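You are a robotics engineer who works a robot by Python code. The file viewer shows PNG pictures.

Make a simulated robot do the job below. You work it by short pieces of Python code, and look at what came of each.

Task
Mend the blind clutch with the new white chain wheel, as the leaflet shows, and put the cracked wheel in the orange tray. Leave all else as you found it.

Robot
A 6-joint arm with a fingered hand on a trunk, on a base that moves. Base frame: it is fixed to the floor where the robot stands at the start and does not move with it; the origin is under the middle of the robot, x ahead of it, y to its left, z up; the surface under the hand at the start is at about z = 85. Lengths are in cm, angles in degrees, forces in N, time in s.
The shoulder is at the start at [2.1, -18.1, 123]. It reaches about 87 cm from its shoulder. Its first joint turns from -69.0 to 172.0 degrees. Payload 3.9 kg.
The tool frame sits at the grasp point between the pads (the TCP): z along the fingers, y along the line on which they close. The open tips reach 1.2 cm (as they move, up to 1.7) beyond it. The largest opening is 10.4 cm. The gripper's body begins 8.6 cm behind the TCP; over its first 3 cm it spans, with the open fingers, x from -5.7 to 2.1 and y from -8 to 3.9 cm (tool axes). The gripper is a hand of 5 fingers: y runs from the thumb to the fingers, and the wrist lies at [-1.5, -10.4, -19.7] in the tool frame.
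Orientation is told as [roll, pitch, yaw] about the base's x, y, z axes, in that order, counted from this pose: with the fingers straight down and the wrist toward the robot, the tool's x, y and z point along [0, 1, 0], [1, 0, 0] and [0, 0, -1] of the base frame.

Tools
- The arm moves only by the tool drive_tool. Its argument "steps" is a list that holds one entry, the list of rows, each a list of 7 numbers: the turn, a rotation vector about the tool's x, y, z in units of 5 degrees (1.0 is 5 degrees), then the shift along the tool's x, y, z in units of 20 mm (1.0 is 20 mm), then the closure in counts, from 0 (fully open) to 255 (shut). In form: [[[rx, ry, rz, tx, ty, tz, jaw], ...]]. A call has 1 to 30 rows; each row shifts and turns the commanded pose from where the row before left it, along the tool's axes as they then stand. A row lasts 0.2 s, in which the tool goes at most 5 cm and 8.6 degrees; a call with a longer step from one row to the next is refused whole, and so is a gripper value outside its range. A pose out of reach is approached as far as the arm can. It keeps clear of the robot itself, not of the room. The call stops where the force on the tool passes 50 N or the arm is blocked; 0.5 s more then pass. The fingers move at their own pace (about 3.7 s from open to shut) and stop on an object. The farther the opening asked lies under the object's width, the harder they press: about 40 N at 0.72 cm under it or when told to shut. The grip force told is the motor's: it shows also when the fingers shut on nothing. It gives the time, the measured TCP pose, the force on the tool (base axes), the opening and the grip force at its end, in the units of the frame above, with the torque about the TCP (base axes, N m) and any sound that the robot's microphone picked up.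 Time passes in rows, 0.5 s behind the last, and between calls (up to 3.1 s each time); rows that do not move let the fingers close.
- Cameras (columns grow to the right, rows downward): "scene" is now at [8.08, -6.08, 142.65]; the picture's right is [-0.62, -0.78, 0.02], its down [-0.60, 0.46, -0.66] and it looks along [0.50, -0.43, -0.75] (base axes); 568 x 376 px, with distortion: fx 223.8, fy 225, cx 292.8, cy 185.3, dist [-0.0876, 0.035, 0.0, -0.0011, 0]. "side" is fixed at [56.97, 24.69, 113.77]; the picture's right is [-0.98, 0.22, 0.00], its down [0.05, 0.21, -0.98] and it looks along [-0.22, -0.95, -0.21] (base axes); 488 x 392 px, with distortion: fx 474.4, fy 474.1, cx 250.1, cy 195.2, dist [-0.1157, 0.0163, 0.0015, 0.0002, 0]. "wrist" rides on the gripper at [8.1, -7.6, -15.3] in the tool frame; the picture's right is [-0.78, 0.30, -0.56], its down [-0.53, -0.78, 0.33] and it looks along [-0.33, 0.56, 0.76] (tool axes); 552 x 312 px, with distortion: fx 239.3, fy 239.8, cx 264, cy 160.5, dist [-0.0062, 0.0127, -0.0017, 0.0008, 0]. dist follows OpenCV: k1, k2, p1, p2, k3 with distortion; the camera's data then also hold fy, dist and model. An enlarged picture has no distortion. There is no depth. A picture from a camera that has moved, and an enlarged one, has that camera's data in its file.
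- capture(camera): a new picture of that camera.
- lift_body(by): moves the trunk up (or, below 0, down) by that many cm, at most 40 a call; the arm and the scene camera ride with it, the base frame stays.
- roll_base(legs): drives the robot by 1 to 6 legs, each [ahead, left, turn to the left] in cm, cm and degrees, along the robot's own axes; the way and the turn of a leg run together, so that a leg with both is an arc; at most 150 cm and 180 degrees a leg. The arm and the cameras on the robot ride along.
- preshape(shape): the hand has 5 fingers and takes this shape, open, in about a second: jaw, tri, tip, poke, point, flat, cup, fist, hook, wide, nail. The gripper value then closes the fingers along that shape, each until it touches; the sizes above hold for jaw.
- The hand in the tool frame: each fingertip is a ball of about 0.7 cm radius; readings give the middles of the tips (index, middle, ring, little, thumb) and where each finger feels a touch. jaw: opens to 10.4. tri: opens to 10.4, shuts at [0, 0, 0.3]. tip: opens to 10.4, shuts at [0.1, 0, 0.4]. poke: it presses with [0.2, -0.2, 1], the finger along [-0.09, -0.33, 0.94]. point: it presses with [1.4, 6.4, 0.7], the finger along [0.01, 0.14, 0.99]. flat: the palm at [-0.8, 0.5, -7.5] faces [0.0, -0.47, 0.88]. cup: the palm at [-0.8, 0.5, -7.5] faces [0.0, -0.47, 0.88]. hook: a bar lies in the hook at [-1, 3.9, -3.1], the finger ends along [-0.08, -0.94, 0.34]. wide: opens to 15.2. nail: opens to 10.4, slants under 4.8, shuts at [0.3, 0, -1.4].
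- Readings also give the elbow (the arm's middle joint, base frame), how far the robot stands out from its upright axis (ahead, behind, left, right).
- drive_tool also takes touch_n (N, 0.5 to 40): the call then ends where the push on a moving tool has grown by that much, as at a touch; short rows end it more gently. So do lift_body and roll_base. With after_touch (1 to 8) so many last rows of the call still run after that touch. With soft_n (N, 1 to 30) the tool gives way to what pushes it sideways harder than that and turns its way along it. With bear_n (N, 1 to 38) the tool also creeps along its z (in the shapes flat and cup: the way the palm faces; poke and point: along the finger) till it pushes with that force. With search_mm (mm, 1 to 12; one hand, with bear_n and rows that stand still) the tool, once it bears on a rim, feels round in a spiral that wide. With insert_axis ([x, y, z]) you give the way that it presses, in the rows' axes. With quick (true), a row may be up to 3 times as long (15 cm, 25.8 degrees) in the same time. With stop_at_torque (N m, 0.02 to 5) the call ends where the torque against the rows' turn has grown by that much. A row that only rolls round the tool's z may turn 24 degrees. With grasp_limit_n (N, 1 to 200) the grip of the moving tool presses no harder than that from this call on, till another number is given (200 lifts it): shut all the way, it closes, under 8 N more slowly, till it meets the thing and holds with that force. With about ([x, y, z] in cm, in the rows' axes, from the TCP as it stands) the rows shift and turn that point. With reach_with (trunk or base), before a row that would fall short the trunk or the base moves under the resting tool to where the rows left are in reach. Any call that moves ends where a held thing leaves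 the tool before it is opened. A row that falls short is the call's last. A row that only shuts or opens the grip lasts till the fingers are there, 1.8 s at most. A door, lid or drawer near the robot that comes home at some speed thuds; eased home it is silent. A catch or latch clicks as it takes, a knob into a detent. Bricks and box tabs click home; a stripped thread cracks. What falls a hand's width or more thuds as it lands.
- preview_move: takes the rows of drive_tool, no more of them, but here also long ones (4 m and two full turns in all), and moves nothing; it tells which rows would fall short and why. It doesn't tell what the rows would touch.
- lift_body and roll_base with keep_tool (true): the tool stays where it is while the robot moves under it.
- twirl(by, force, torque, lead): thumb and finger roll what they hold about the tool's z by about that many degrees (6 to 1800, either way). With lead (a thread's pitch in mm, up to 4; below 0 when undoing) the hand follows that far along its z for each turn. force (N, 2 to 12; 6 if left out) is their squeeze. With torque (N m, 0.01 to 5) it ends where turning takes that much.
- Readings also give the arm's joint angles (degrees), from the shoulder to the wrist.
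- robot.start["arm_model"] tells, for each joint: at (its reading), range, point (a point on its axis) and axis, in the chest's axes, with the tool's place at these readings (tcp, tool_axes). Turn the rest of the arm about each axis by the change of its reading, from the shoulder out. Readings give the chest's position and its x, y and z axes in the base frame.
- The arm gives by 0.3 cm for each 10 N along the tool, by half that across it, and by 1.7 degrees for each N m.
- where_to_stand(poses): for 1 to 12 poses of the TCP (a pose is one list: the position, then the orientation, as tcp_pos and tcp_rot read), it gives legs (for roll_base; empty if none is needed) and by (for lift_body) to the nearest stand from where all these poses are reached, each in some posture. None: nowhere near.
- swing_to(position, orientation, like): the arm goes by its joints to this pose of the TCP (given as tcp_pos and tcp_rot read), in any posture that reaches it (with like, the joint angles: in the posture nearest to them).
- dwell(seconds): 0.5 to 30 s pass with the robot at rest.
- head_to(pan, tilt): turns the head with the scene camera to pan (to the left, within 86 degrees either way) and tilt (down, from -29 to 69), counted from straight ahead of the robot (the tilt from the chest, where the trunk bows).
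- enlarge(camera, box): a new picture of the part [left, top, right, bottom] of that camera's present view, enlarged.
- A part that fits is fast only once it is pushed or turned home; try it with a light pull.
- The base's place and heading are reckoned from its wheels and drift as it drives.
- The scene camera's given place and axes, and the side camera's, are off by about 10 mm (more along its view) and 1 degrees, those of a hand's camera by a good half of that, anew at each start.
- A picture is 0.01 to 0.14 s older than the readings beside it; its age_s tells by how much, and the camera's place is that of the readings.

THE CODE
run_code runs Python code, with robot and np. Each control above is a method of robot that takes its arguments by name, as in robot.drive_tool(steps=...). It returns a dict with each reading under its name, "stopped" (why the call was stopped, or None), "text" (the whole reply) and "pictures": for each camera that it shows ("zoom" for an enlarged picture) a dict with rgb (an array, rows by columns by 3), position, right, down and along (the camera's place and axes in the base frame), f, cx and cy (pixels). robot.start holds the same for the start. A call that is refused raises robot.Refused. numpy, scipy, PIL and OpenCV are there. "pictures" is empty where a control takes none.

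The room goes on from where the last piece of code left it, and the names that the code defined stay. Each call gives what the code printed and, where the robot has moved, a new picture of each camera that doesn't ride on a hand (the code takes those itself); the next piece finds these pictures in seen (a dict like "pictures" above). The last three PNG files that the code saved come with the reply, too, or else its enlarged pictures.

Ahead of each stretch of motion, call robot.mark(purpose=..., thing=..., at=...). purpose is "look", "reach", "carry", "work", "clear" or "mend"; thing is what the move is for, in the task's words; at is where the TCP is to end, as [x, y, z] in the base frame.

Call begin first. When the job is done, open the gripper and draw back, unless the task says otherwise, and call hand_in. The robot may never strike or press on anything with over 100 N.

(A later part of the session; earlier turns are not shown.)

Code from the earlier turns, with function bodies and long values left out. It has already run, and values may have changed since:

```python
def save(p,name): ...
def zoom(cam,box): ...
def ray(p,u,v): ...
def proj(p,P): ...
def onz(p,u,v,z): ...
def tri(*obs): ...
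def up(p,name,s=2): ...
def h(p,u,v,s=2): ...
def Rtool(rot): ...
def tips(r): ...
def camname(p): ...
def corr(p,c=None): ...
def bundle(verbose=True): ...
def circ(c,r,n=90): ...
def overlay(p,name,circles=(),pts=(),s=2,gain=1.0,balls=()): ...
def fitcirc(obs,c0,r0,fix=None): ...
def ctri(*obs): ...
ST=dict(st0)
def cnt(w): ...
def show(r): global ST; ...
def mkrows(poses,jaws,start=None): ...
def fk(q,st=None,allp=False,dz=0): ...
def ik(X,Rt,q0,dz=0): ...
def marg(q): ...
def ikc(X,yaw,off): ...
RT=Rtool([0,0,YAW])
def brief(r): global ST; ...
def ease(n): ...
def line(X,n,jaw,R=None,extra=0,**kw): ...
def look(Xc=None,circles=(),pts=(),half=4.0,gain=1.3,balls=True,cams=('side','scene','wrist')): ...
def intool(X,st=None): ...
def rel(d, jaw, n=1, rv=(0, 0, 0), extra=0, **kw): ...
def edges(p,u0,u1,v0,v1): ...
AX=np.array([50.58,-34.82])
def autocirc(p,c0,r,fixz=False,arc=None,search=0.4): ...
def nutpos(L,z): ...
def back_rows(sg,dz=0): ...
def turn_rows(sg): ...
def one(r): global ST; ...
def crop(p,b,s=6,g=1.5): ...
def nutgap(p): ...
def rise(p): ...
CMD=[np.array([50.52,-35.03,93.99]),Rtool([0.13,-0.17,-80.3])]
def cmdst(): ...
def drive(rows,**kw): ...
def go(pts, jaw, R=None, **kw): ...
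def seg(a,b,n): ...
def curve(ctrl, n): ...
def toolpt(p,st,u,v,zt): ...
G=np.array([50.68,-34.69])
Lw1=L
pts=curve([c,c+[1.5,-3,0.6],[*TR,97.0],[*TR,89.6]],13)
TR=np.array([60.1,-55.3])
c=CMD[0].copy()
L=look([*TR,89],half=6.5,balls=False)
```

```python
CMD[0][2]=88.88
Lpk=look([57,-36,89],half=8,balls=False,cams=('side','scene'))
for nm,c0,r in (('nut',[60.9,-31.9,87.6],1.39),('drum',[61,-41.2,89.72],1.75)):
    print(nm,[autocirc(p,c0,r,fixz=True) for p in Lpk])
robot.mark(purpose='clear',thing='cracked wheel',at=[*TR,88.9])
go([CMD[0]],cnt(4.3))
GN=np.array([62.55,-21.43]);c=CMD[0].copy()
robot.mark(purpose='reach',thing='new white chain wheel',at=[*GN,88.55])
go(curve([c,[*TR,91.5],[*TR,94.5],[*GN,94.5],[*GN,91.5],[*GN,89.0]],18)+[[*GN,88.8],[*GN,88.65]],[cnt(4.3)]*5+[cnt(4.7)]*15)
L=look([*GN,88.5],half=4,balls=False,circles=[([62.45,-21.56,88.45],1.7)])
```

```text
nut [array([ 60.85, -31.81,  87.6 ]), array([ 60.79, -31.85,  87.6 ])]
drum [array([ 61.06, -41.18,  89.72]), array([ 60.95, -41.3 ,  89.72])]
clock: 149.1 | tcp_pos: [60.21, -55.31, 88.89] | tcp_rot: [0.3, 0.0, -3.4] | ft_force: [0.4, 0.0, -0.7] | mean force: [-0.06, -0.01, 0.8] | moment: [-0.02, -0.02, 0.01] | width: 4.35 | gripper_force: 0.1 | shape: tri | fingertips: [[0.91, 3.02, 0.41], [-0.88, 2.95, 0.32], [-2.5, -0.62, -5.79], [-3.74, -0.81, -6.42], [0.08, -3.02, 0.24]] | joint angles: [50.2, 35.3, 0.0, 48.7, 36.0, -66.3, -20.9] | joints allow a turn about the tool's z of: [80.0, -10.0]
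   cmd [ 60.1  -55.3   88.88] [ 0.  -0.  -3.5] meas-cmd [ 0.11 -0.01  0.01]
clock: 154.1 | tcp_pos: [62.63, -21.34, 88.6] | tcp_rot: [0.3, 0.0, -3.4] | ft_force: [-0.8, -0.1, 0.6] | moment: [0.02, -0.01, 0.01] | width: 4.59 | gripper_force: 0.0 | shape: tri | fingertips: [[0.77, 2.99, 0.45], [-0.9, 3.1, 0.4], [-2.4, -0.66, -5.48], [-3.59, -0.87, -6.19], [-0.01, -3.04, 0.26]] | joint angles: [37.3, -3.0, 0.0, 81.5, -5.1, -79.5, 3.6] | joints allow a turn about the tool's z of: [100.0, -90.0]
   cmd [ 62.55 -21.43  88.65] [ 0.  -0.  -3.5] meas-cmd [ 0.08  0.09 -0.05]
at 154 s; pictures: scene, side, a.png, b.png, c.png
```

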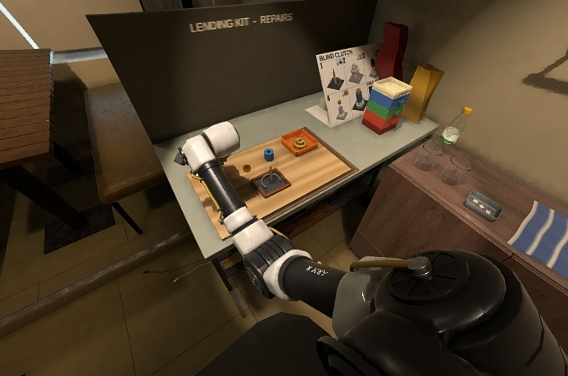

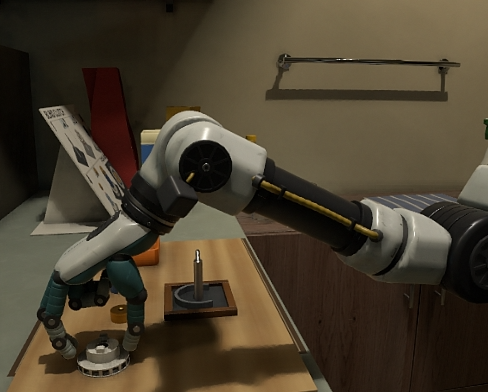

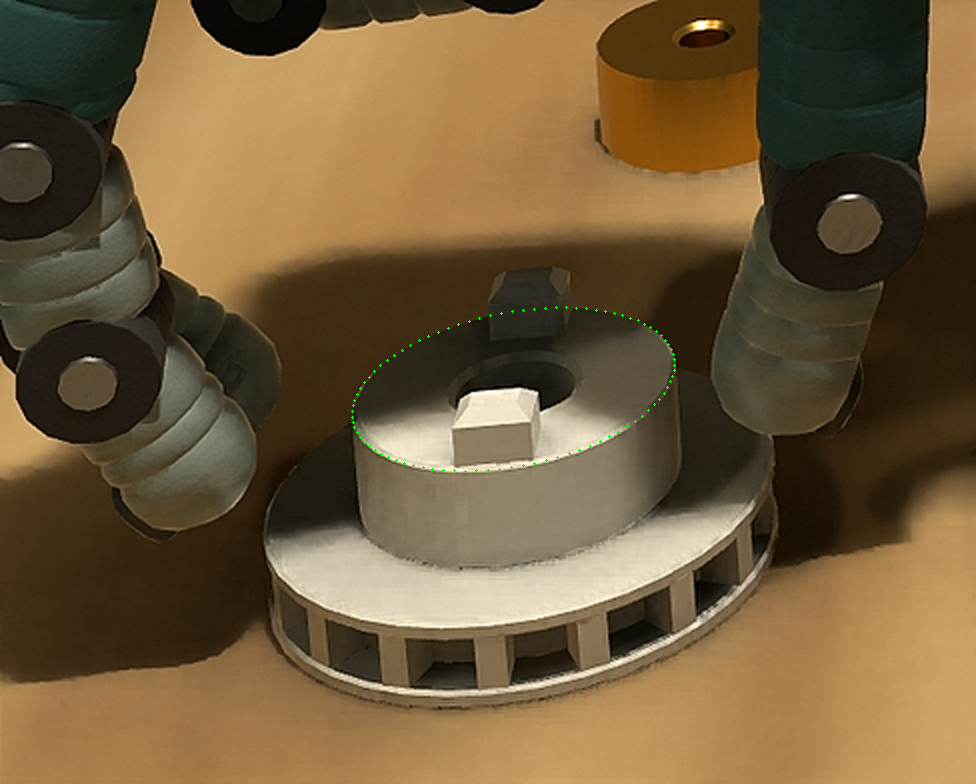

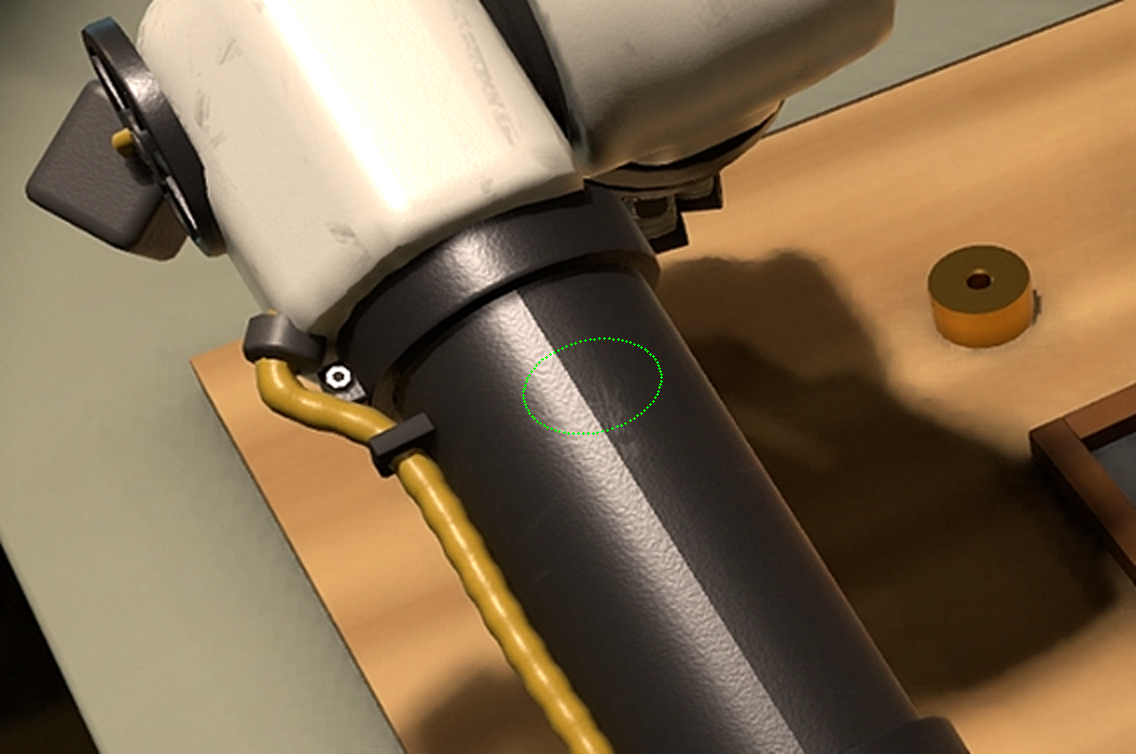

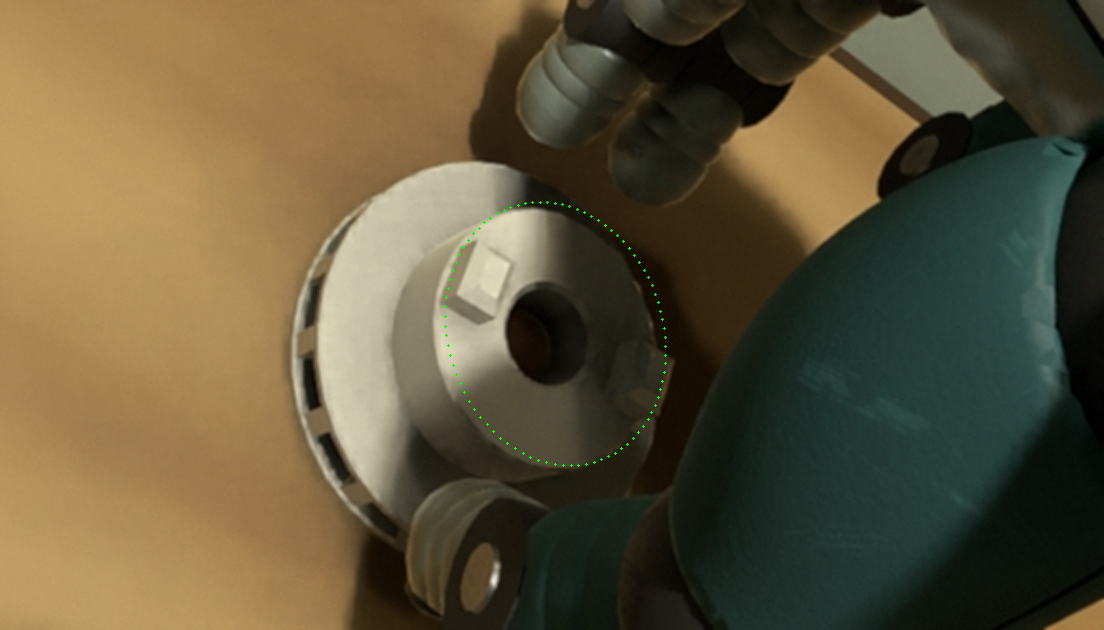

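```python
GN=np.array([62.45,-21.48])
go([[*GN,88.5],[*GN,88.5]],[cnt(4.2),255],grasp_limit_n=8)
G=np.array([50.64,-34.72]);c=CMD[0].copy()
robot.mark(purpose='carry',thing='new white chain wheel',at=[*G,88.9])
if ST['width']>2.0:
    go(curve([c,[*GN,91],[*GN,97.6],[53.5,-31.5,97.3],[*G,96.7]],14),255)
    L=look([*AX,92],half=6.5,balls=False,circles=[([*AX,96.62],1.7),([*AX,95.4],2.7)],pts=[[*AX,93.7]]);Lw2=L;st_w2=ST
    for LL in (Lw1,Lw2): print([autocirc(p,[*AX,95.42],2.7,fixz=True) for p in LL])
```

```text
clock: 156.0 | tcp_pos: [62.41, -21.53, 88.59] | tcp_rot: [0.3, 0.0, -3.4] | ft_force: [0.1, 0.8, -1.0] | moment: [-0.03, 0.01, 0.05] | width: 2.99 | gripper_force: 5.6 | shape: tri | fingertips: [[0.8, 2.0, 0.39], [-0.86, 2.08, 0.28], [-2.6, -0.65, -6.05], [-3.62, -0.8, -6.6], [0.0, -2.2, 0.2]] | touch: [[0.72, 1.45, 0.38], [-0.73, 1.62, 0.26], -, -, [-0.12, -1.61, 0.12]] | joint angles: [37.0, -3.0, 0.0, 81.8, -5.0, -79.5, 3.6] | joints allow a turn about the tool's z of: [100.0, -90.0]
   cmd [ 62.45 -21.48  88.5 ] [ 0.  -0.  -3.5] meas-cmd [-0.04 -0.05  0.09]
clock: 159.3 | tcp_pos: [50.74, -34.77, 96.79] | tcp_rot: [0.3, 0.0, -3.4] | ft_force: [0.3, -0.1, -0.6] | moment: [0.02, -0.01, 0.01] | width: 3.05 | gripper_force: 5.3 | shape: tri | fingertips: [[0.9, 1.99, 0.36], [-0.93, 2.02, 0.33], [-2.52, -0.37, -6.5], [-3.65, -0.57, -6.95], [-0.04, -2.34, 0.33]] | touch: [[0.74, 1.49, 0.32], [-0.77, 1.51, 0.3], -, -, [-0.09, -1.72, 0.28]] | joint angles: [24.1, 28.7, 0.0, 114.5, 25.8, -96.8, 14.1] | joints allow a turn about the tool's z of: [80.0, -80.0]
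   cmd [ 50.64 -34.72  96.7 ] [ 0.  -0.  -3.5] meas-cmd [ 0.1  -0.05  0.09]
[array([ 50.53, -35.04,  95.42]), array([ 50.45, -34.86,  95.42]), array([ 50.5 , -34.77,  95.42])]
[array([ 50.73, -34.98,  95.42]), array([ 50.72, -34.73,  95.42]), array([ 50.78, -34.74,  95.42])]
at 159 s; pictures: scene, side, a.png, b.png, c.png
```

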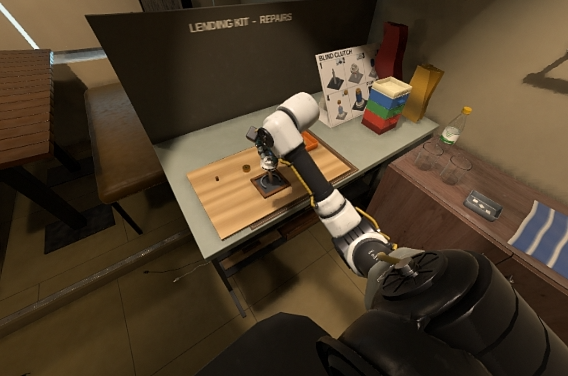

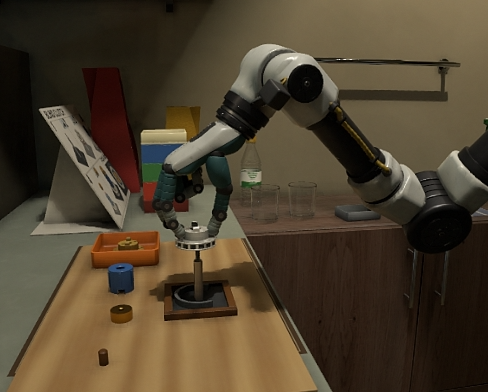

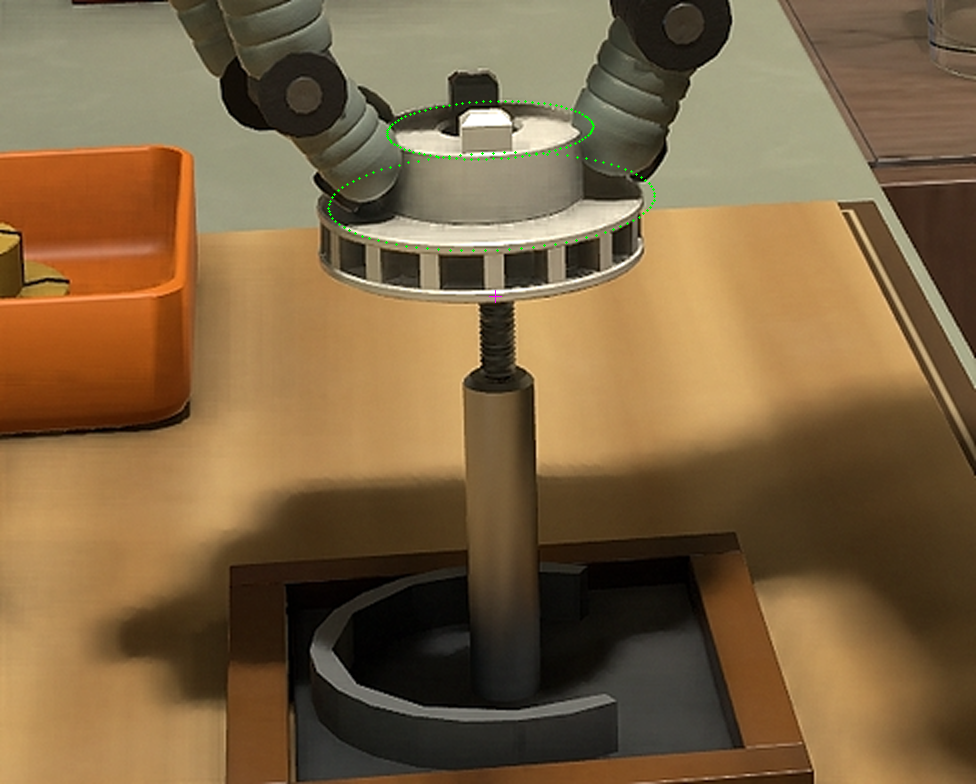

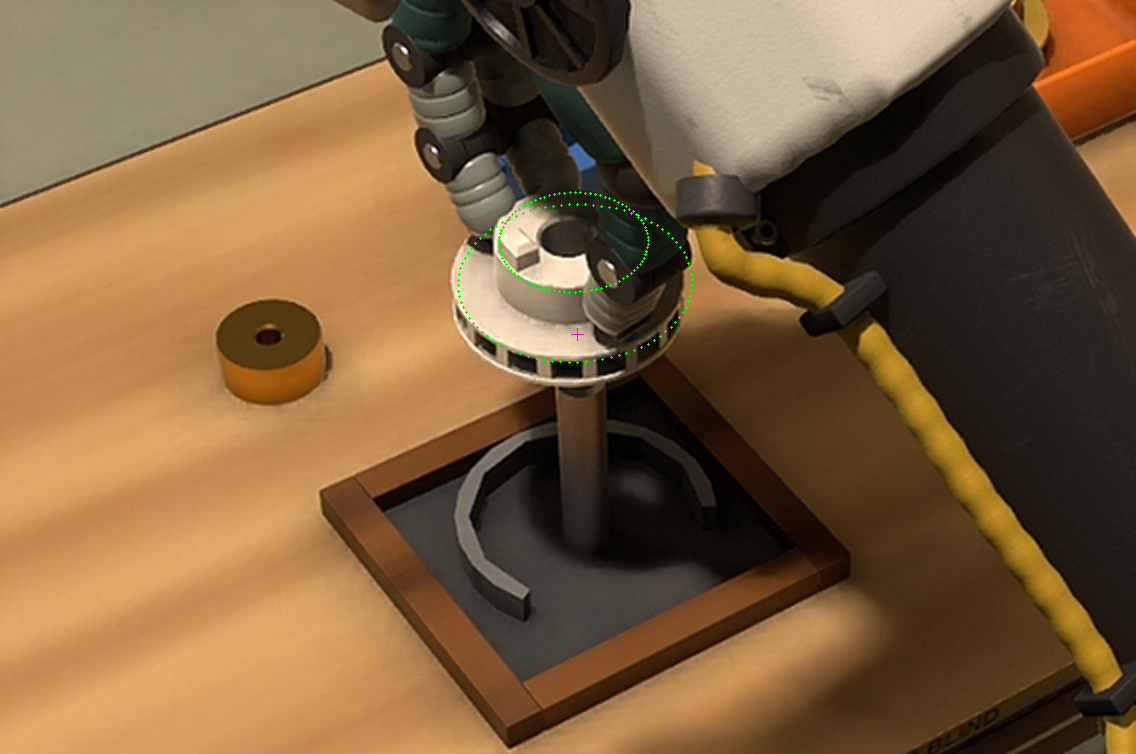

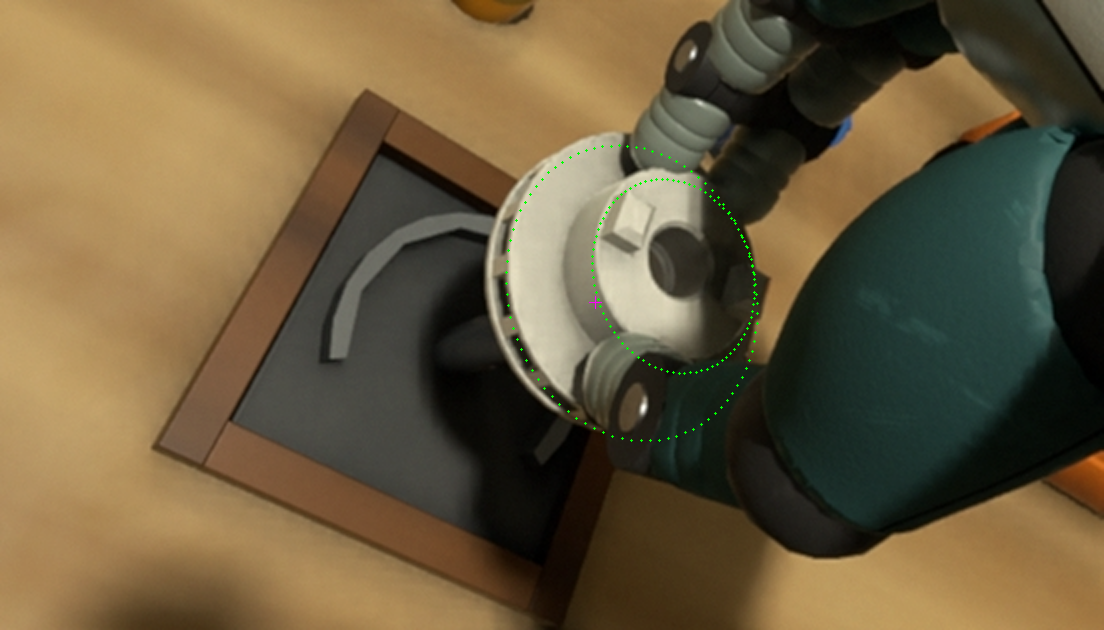

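```python
G=np.array([50.43,-34.79])
go([[*G,96.5]]+seg([*G,96.5],[*G,90.4],14),255,touch_n=3.5)
L=look([*AX,90],half=5,balls=False,circles=[([*AX,90.32],1.7),([*AX,89.1],2.7)],pts=[[*AX,93.7]])
```

```text
clock: 162.8 | tcp_pos: [50.36, -34.8, 90.46] | tcp_rot: [0.4, 0.1, -3.4] | ft_force: [0.5, 0.8, 0.0] | moment: [-0.03, 0.01, -0.02] | width: 3.01 | gripper_force: 5.4 | shape: tri | fingertips: [[0.76, 2.09, 0.36], [-0.95, 2.12, 0.39], [-2.52, -0.37, -6.5], [-3.65, -0.57, -6.95], [0.01, -2.19, 0.17]] | touch: [[0.67, 1.5, 0.44], [-0.71, 1.62, 0.28], -, -, [-0.09, -1.76, 0.24]] | joint angles: [17.4, 26.6, 0.0, 110.8, 22.6, -87.2, 12.0] | joints allow a turn about the tool's z of: [90.0, -90.0]
   cmd [ 50.43 -34.79  90.4 ] [ 0.  -0.  -3.5] meas-cmd [-0.07 -0.01  0.06]
at 163 s; pictures: scene, side, a.png, b.png, c.png
```

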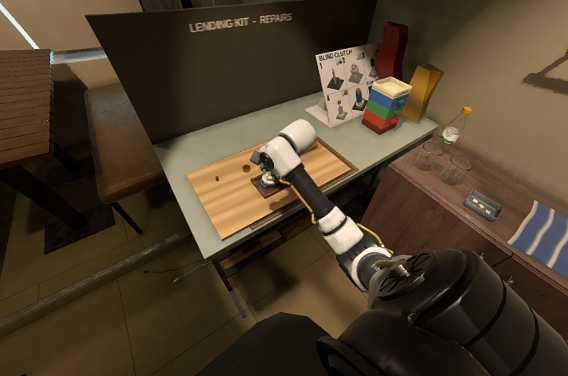

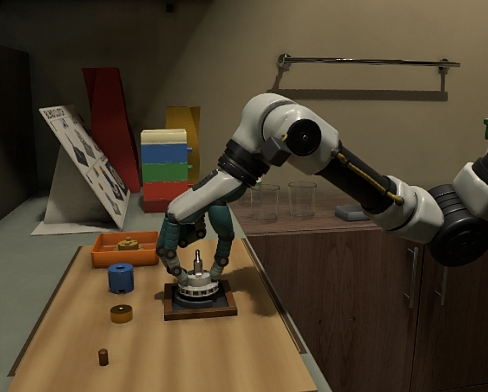

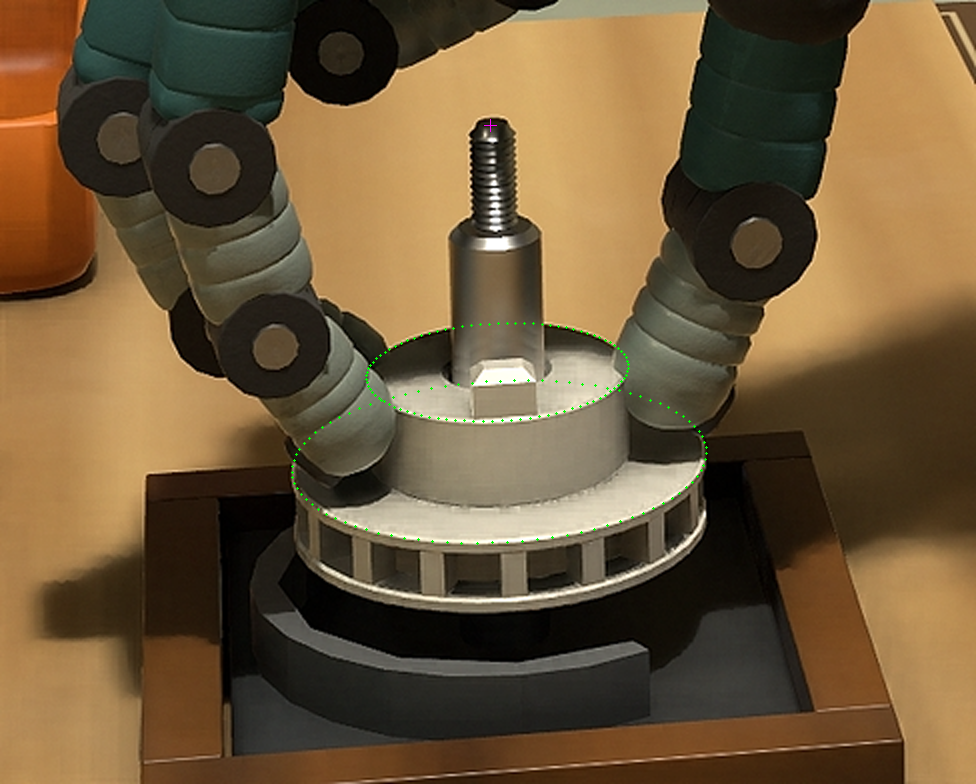

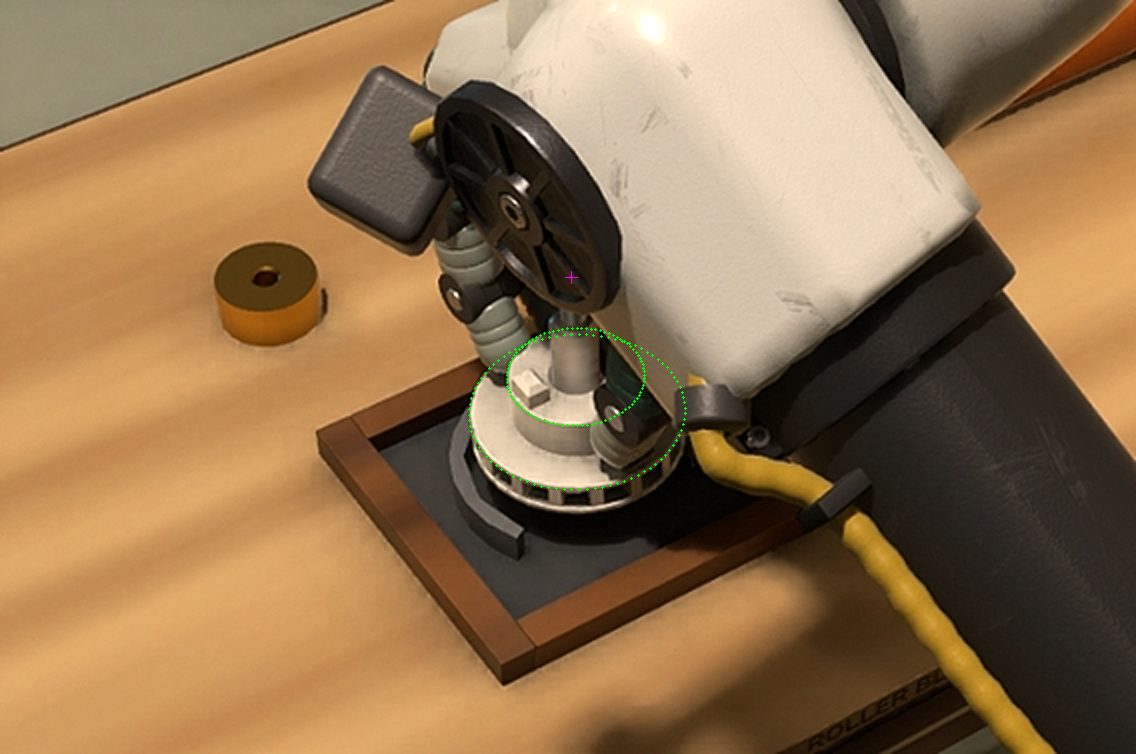

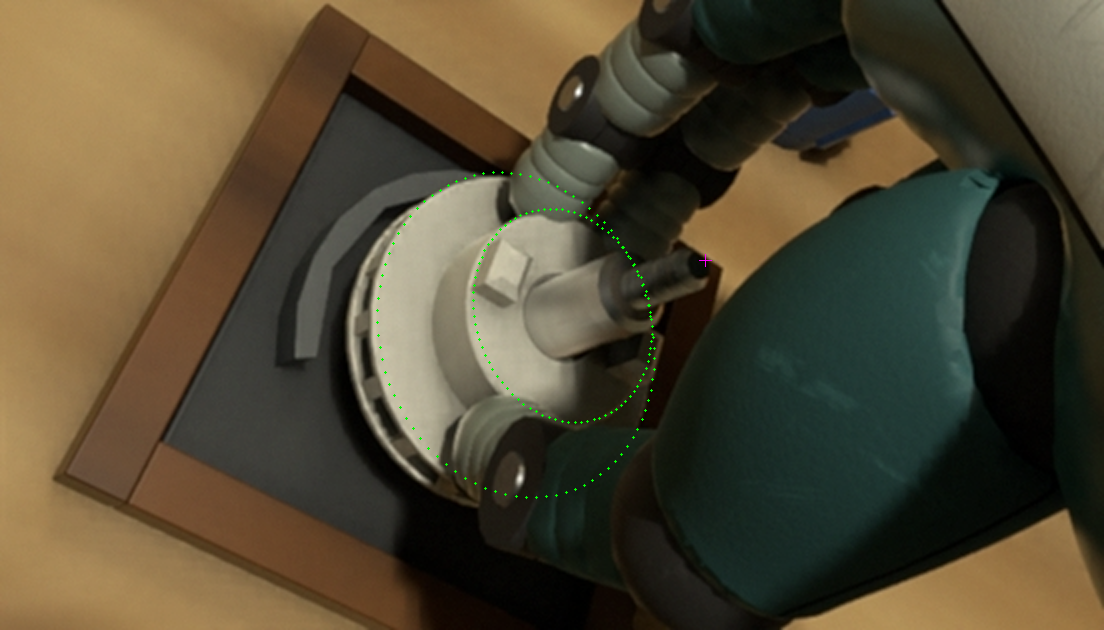

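```python
go(seg(CMD[0],[*G,88.75],8),255,touch_n=3.5)
L=look([*AX,89],half=4.5,balls=False,circles=[([*AX,88.85],1.7),([*AX,87.62],2.7)],pts=[[*AX,93.7]])
```

```text
clock: 164.7 | tcp_pos: [50.36, -34.83, 88.97] | tcp_rot: [0.3, -0.1, -3.4] | ft_force: [-1.1, 0.7, 1.8] | moment: [0.03, 0.01, 0.0] | width: 3.06 | gripper_force: 5.9 | shape: tri | fingertips: [[0.76, 2.09, 0.36], [-0.86, 2.09, 0.29], [-2.52, -0.37, -6.5], [-3.65, -0.57, -6.95], [0.05, -2.28, 0.15]] | touch: [[0.71, 1.56, 0.42], [-0.7, 1.51, 0.31], -, -, [-0.07, -1.74, 0.17]] | joint angles: [16.1, 25.9, 0.0, 109.5, 21.7, -84.7, 11.4] | joints allow a turn about the tool's z of: [100.0, -90.0]
   cmd [ 50.43 -34.79  88.75] [ 0.  -0.  -3.5] meas-cmd [-0.07 -0.04  0.22]
at 165 s; pictures: scene, side, a.png, b.png, c.png
```

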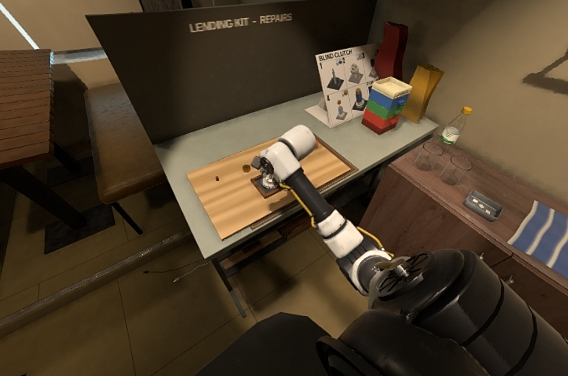

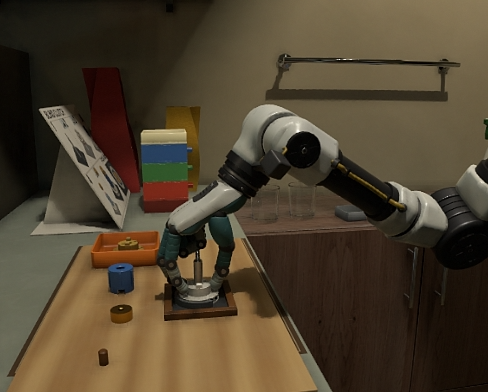

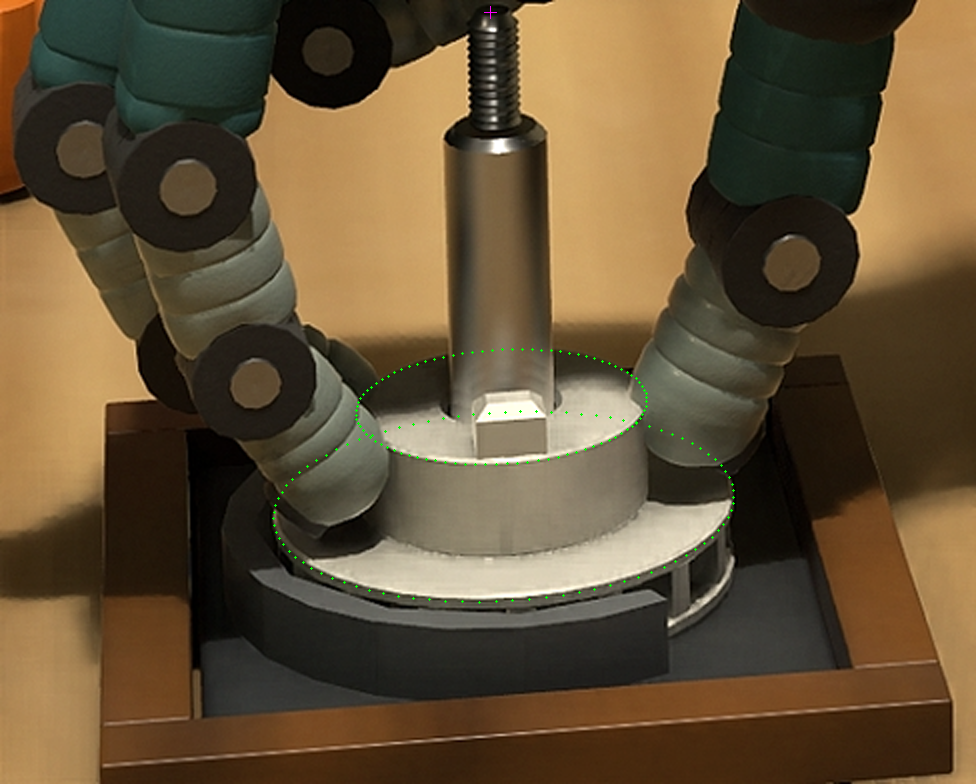

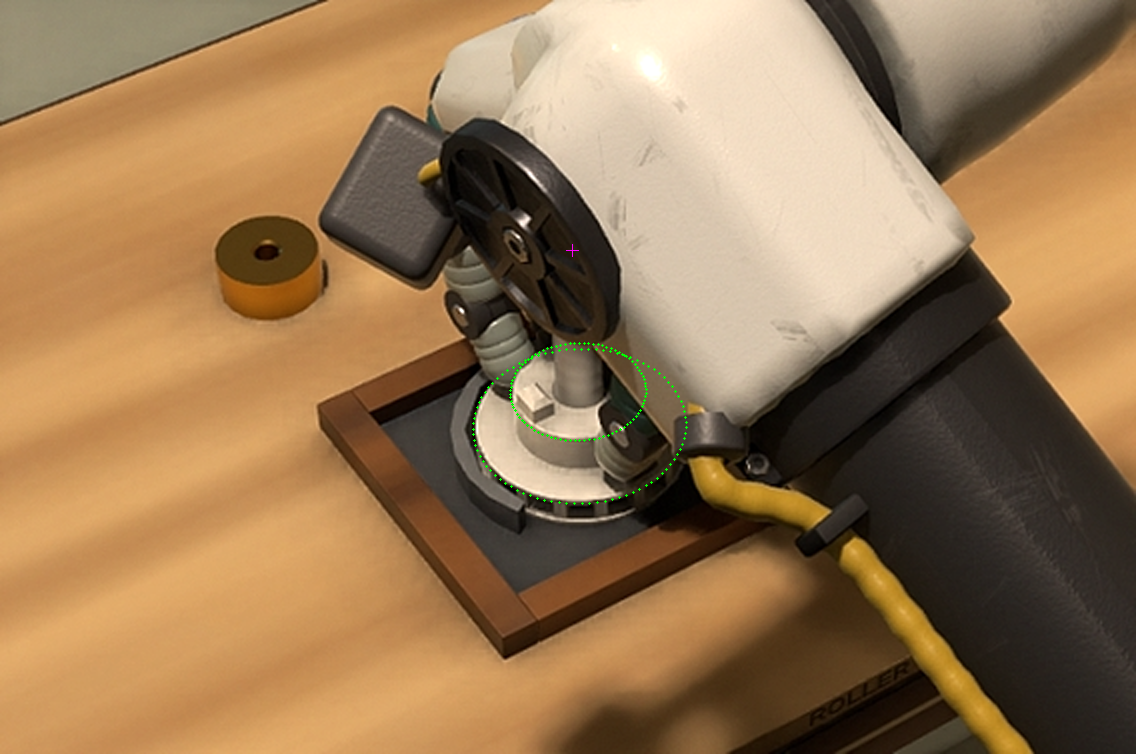

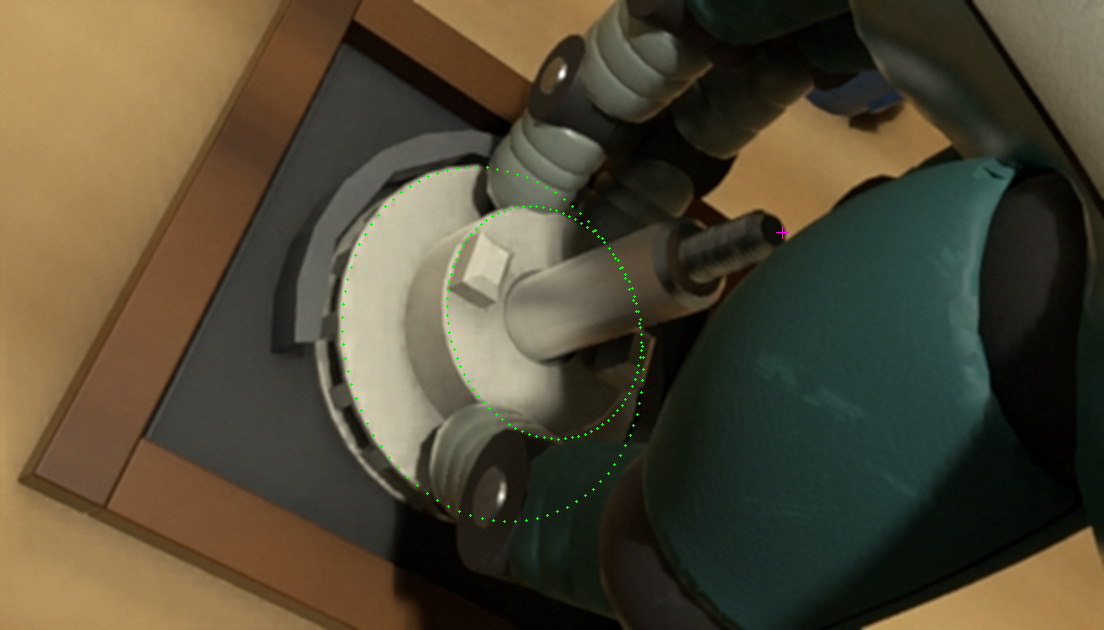

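```python
robot.mark(purpose='clear',thing='new white chain wheel',at=[*G,88.9])
go([CMD[0]+[0,0,0.15],CMD[0]+[0,0,0.15]],cnt(4.5))
GD=np.array([61.0,-41.1]);c=CMD[0].copy()
robot.mark(purpose='reach',thing='blue drum of the blind clutch',at=[*GD,88.95])
RD=Rtool([-0.25,0,-1.5])
go(curve([c,[*G,94],[*G,97.8],[*GD,97.0],[*GD,92],[*GD,88.95]],17),[cnt(4.5)]*4+[cnt(4.9)]*13,R=RD)
L=look([*GD,88.2],half=4,balls=False,circles=[([61.02,-41.24,89.72],1.75)])
```

```text
clock: 165.5 | tcp_pos: [50.4, -34.81, 88.98] | tcp_rot: [0.2, 0.0, -3.5] | ft_force: [0.1, 0.3, 0.5] | moment: [-0.01, 0.0, -0.01] | width: 4.11 | gripper_force: 0.0 | shape: tri | fingertips: [[0.81, 2.75, 0.41], [-1.0, 2.81, 0.37], [-2.42, -0.58, -6.3], [-3.58, -0.73, -6.81], [0.02, -2.87, 0.3]] | joint angles: [16.2, 25.7, 0.0, 109.5, 21.6, -84.9, 11.3] | joints allow a turn about the tool's z of: [100.0, -90.0]
   cmd [ 50.43 -34.79  88.9 ] [ 0.  -0.  -3.5] meas-cmd [-0.03 -0.02  0.08]
clock: 169.3 | tcp_pos: [60.9, -41.17, 88.94] | tcp_rot: [-0.2, 0.0, -1.5] | ft_force: [0.4, 0.2, 0.3] | moment: [0.0, -0.01, 0.03] | width: 4.87 | gripper_force: 0.0 | shape: tri | fingertips: [[0.88, 3.17, 0.38], [-0.95, 3.2, 0.36], [-2.53, -0.71, -5.62], [-3.73, -0.88, -6.16], [-0.08, -3.21, 0.32]] | joint angles: [38.2, 24.1, 0.0, 75.7, 23.7, -75.7, -4.6] | joints allow a turn about the tool's z of: [100.0, -50.0]
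   cmd [ 61.   -41.1   88.95] [-0.25  0.   -1.5 ] meas-cmd [-0.1  -0.07 -0.01]
at 169 s; pictures: scene, side, a.png, b.png, c.png
```

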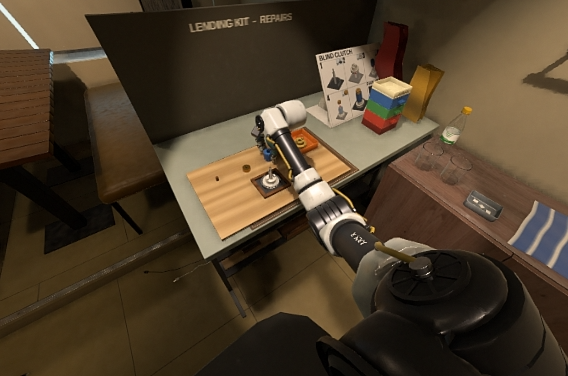

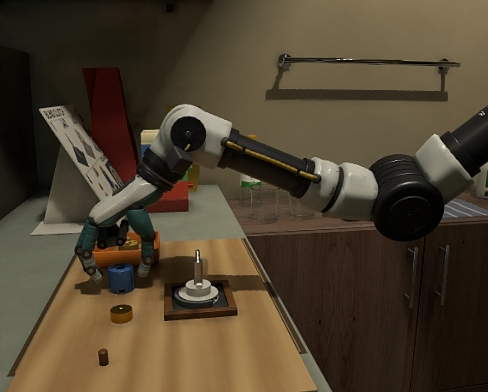

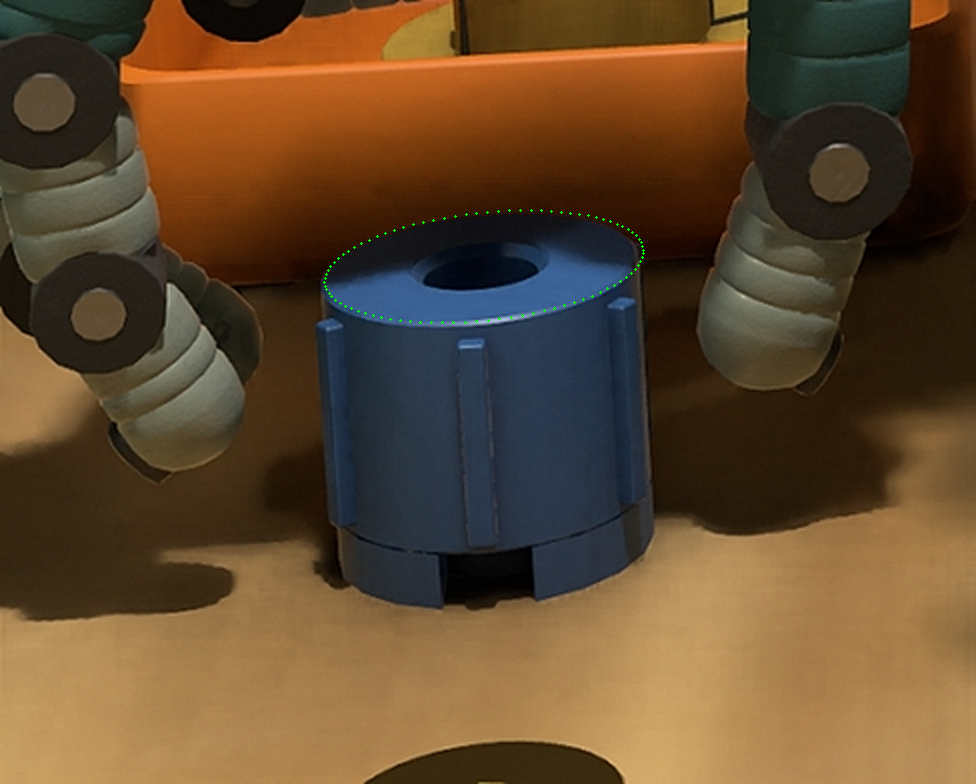

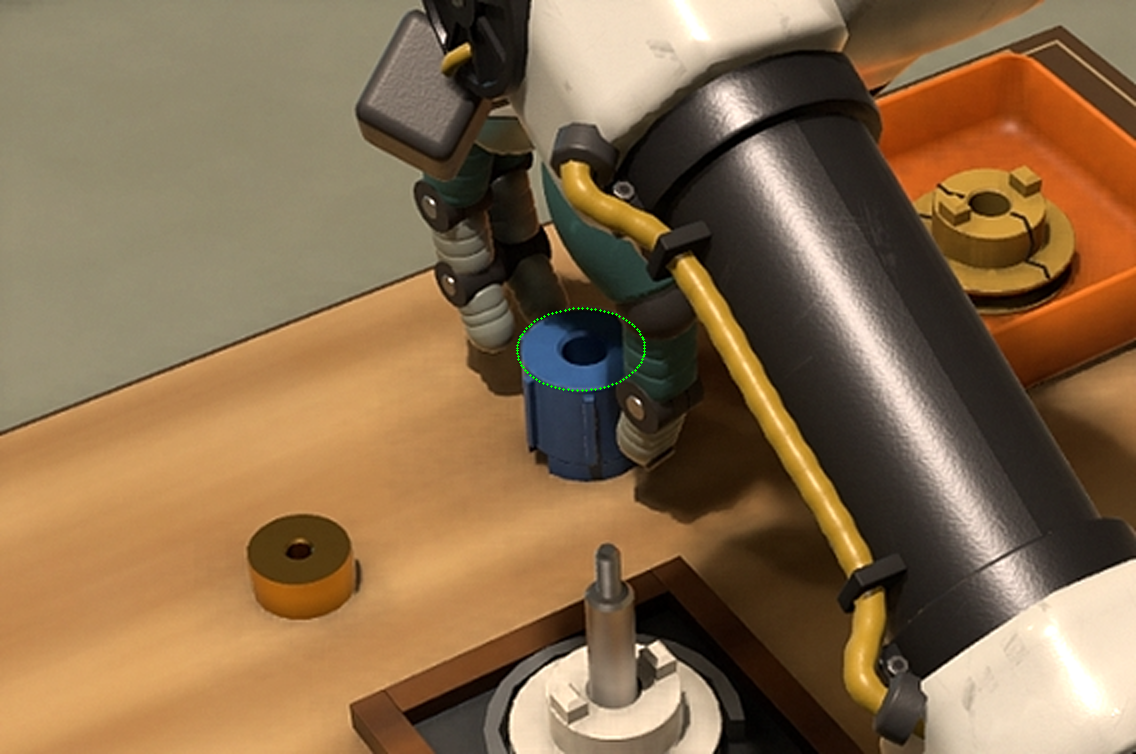

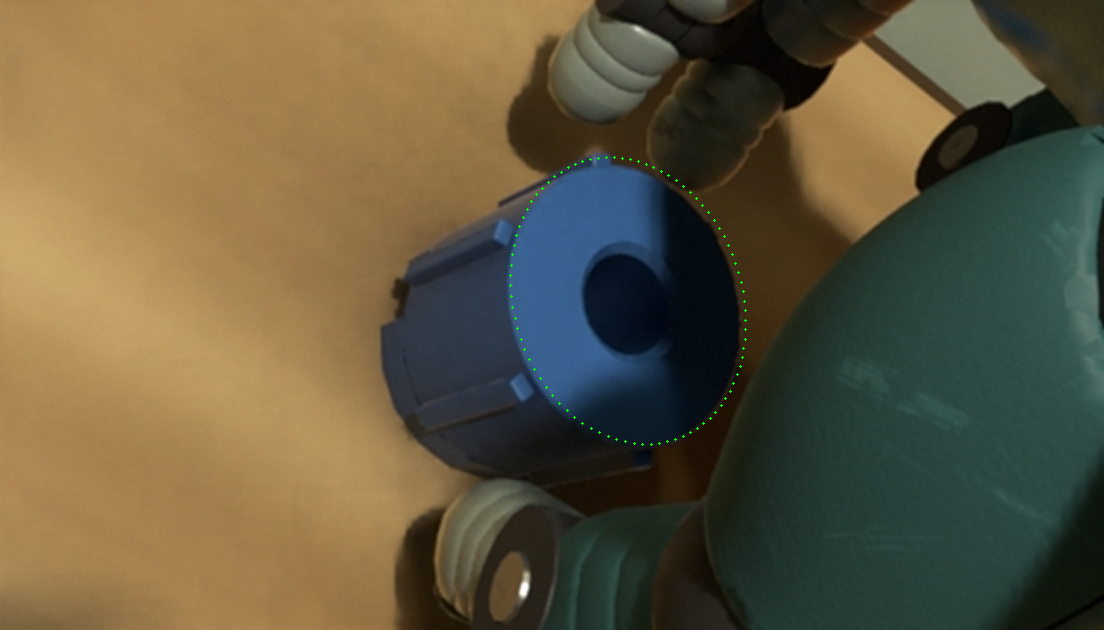

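```python
go([CMD[0]+[0,-0.04,0]]*2,[cnt(4.3),255],grasp_limit_n=8)
G=np.array([50.56,-34.70]);c=CMD[0].copy()
robot.mark(purpose='carry',thing='blue drum of the blind clutch',at=[*G,91.55])
if ST['width']>2.2:
    go(curve([c,[*c[:2],92],[*c[:2],98.2],[53.5,-36.5,97.8],[*G,97.2]],13),255)
    L=look([*AX,92.5],half=6.5,balls=False,circles=[([50.55,-34.8,97.97],1.75),([50.55,-34.8,94.52],1.72),([50.55,-34.8,87.62],2.7)],pts=[[50.55,-34.8,93.7]]);Ld2=L
    print([autocirc(p,[*AX,97.97],1.74,fixz=True) for p in L]);print([autocirc(p,[*AX,87.62],2.7,fixz=True) for p in L])
```

```text
clock: 171.2 | tcp_pos: [60.91, -41.16, 88.98] | tcp_rot: [-0.2, -0.1, -1.5] | ft_force: [0.5, -0.3, -0.2] | moment: [0.01, -0.02, 0.0] | width: 2.87 | gripper_force: 7.6 | shape: tri | fingertips: [[0.85, 2.11, 0.44], [-0.88, 2.09, 0.48], [-2.51, -0.71, -5.99], [-3.56, -0.76, -6.65], [-0.01, -2.23, 0.31]] | touch: [[0.61, 1.61, 0.45], [-0.79, 1.56, 0.31], -, -, [-0.29, -1.81, 0.25]] | joint angles: [38.1, 24.1, 0.0, 75.8, 23.6, -75.7, -4.6] | joints allow a turn about the tool's z of: [100.0, -50.0]
   cmd [ 61.   -41.14  88.95] [-0.25  0.   -1.5 ] meas-cmd [-0.09 -0.02  0.03]
clock: 174.2 | tcp_pos: [50.48, -34.76, 97.22] | tcp_rot: [-0.2, -0.1, -1.6] | ft_force: [-0.4, -0.4, -0.1] | moment: [0.0, -0.03, -0.02] | width: 2.92 | gripper_force: 8.3 | shape: tri | fingertips: [[0.85, 2.11, 0.44], [-0.88, 2.09, 0.48], [-2.43, -0.37, -6.62], [-3.68, -0.5, -7.04], [0.01, -2.38, 0.24]] | touch: [[0.59, 1.62, 0.32], [-0.85, 1.58, 0.41], -, -, [-0.24, -1.77, 0.29]] | joint angles: [24.4, 29.5, 0.0, 115.1, 27.4, -97.2, 13.0] | joints allow a turn about the tool's z of: [80.0, -80.0]
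   cmd [ 50.56 -34.7   97.2 ] [-0.25  0.   -1.5 ] meas-cmd [-0.08 -0.06  0.02]
[array([ 50.56, -34.99,  97.97]), array([ 50.51, -34.98,  97.97]), array([ 50.44, -34.93,  97.97])]
[array([ 50.6 , -34.88,  87.62]), array([ 50.62, -34.89,  87.62]), array([ 50.51, -34.85,  87.62])]
at 174 s; pictures: scene, side, a.png, b.png, c.png
```

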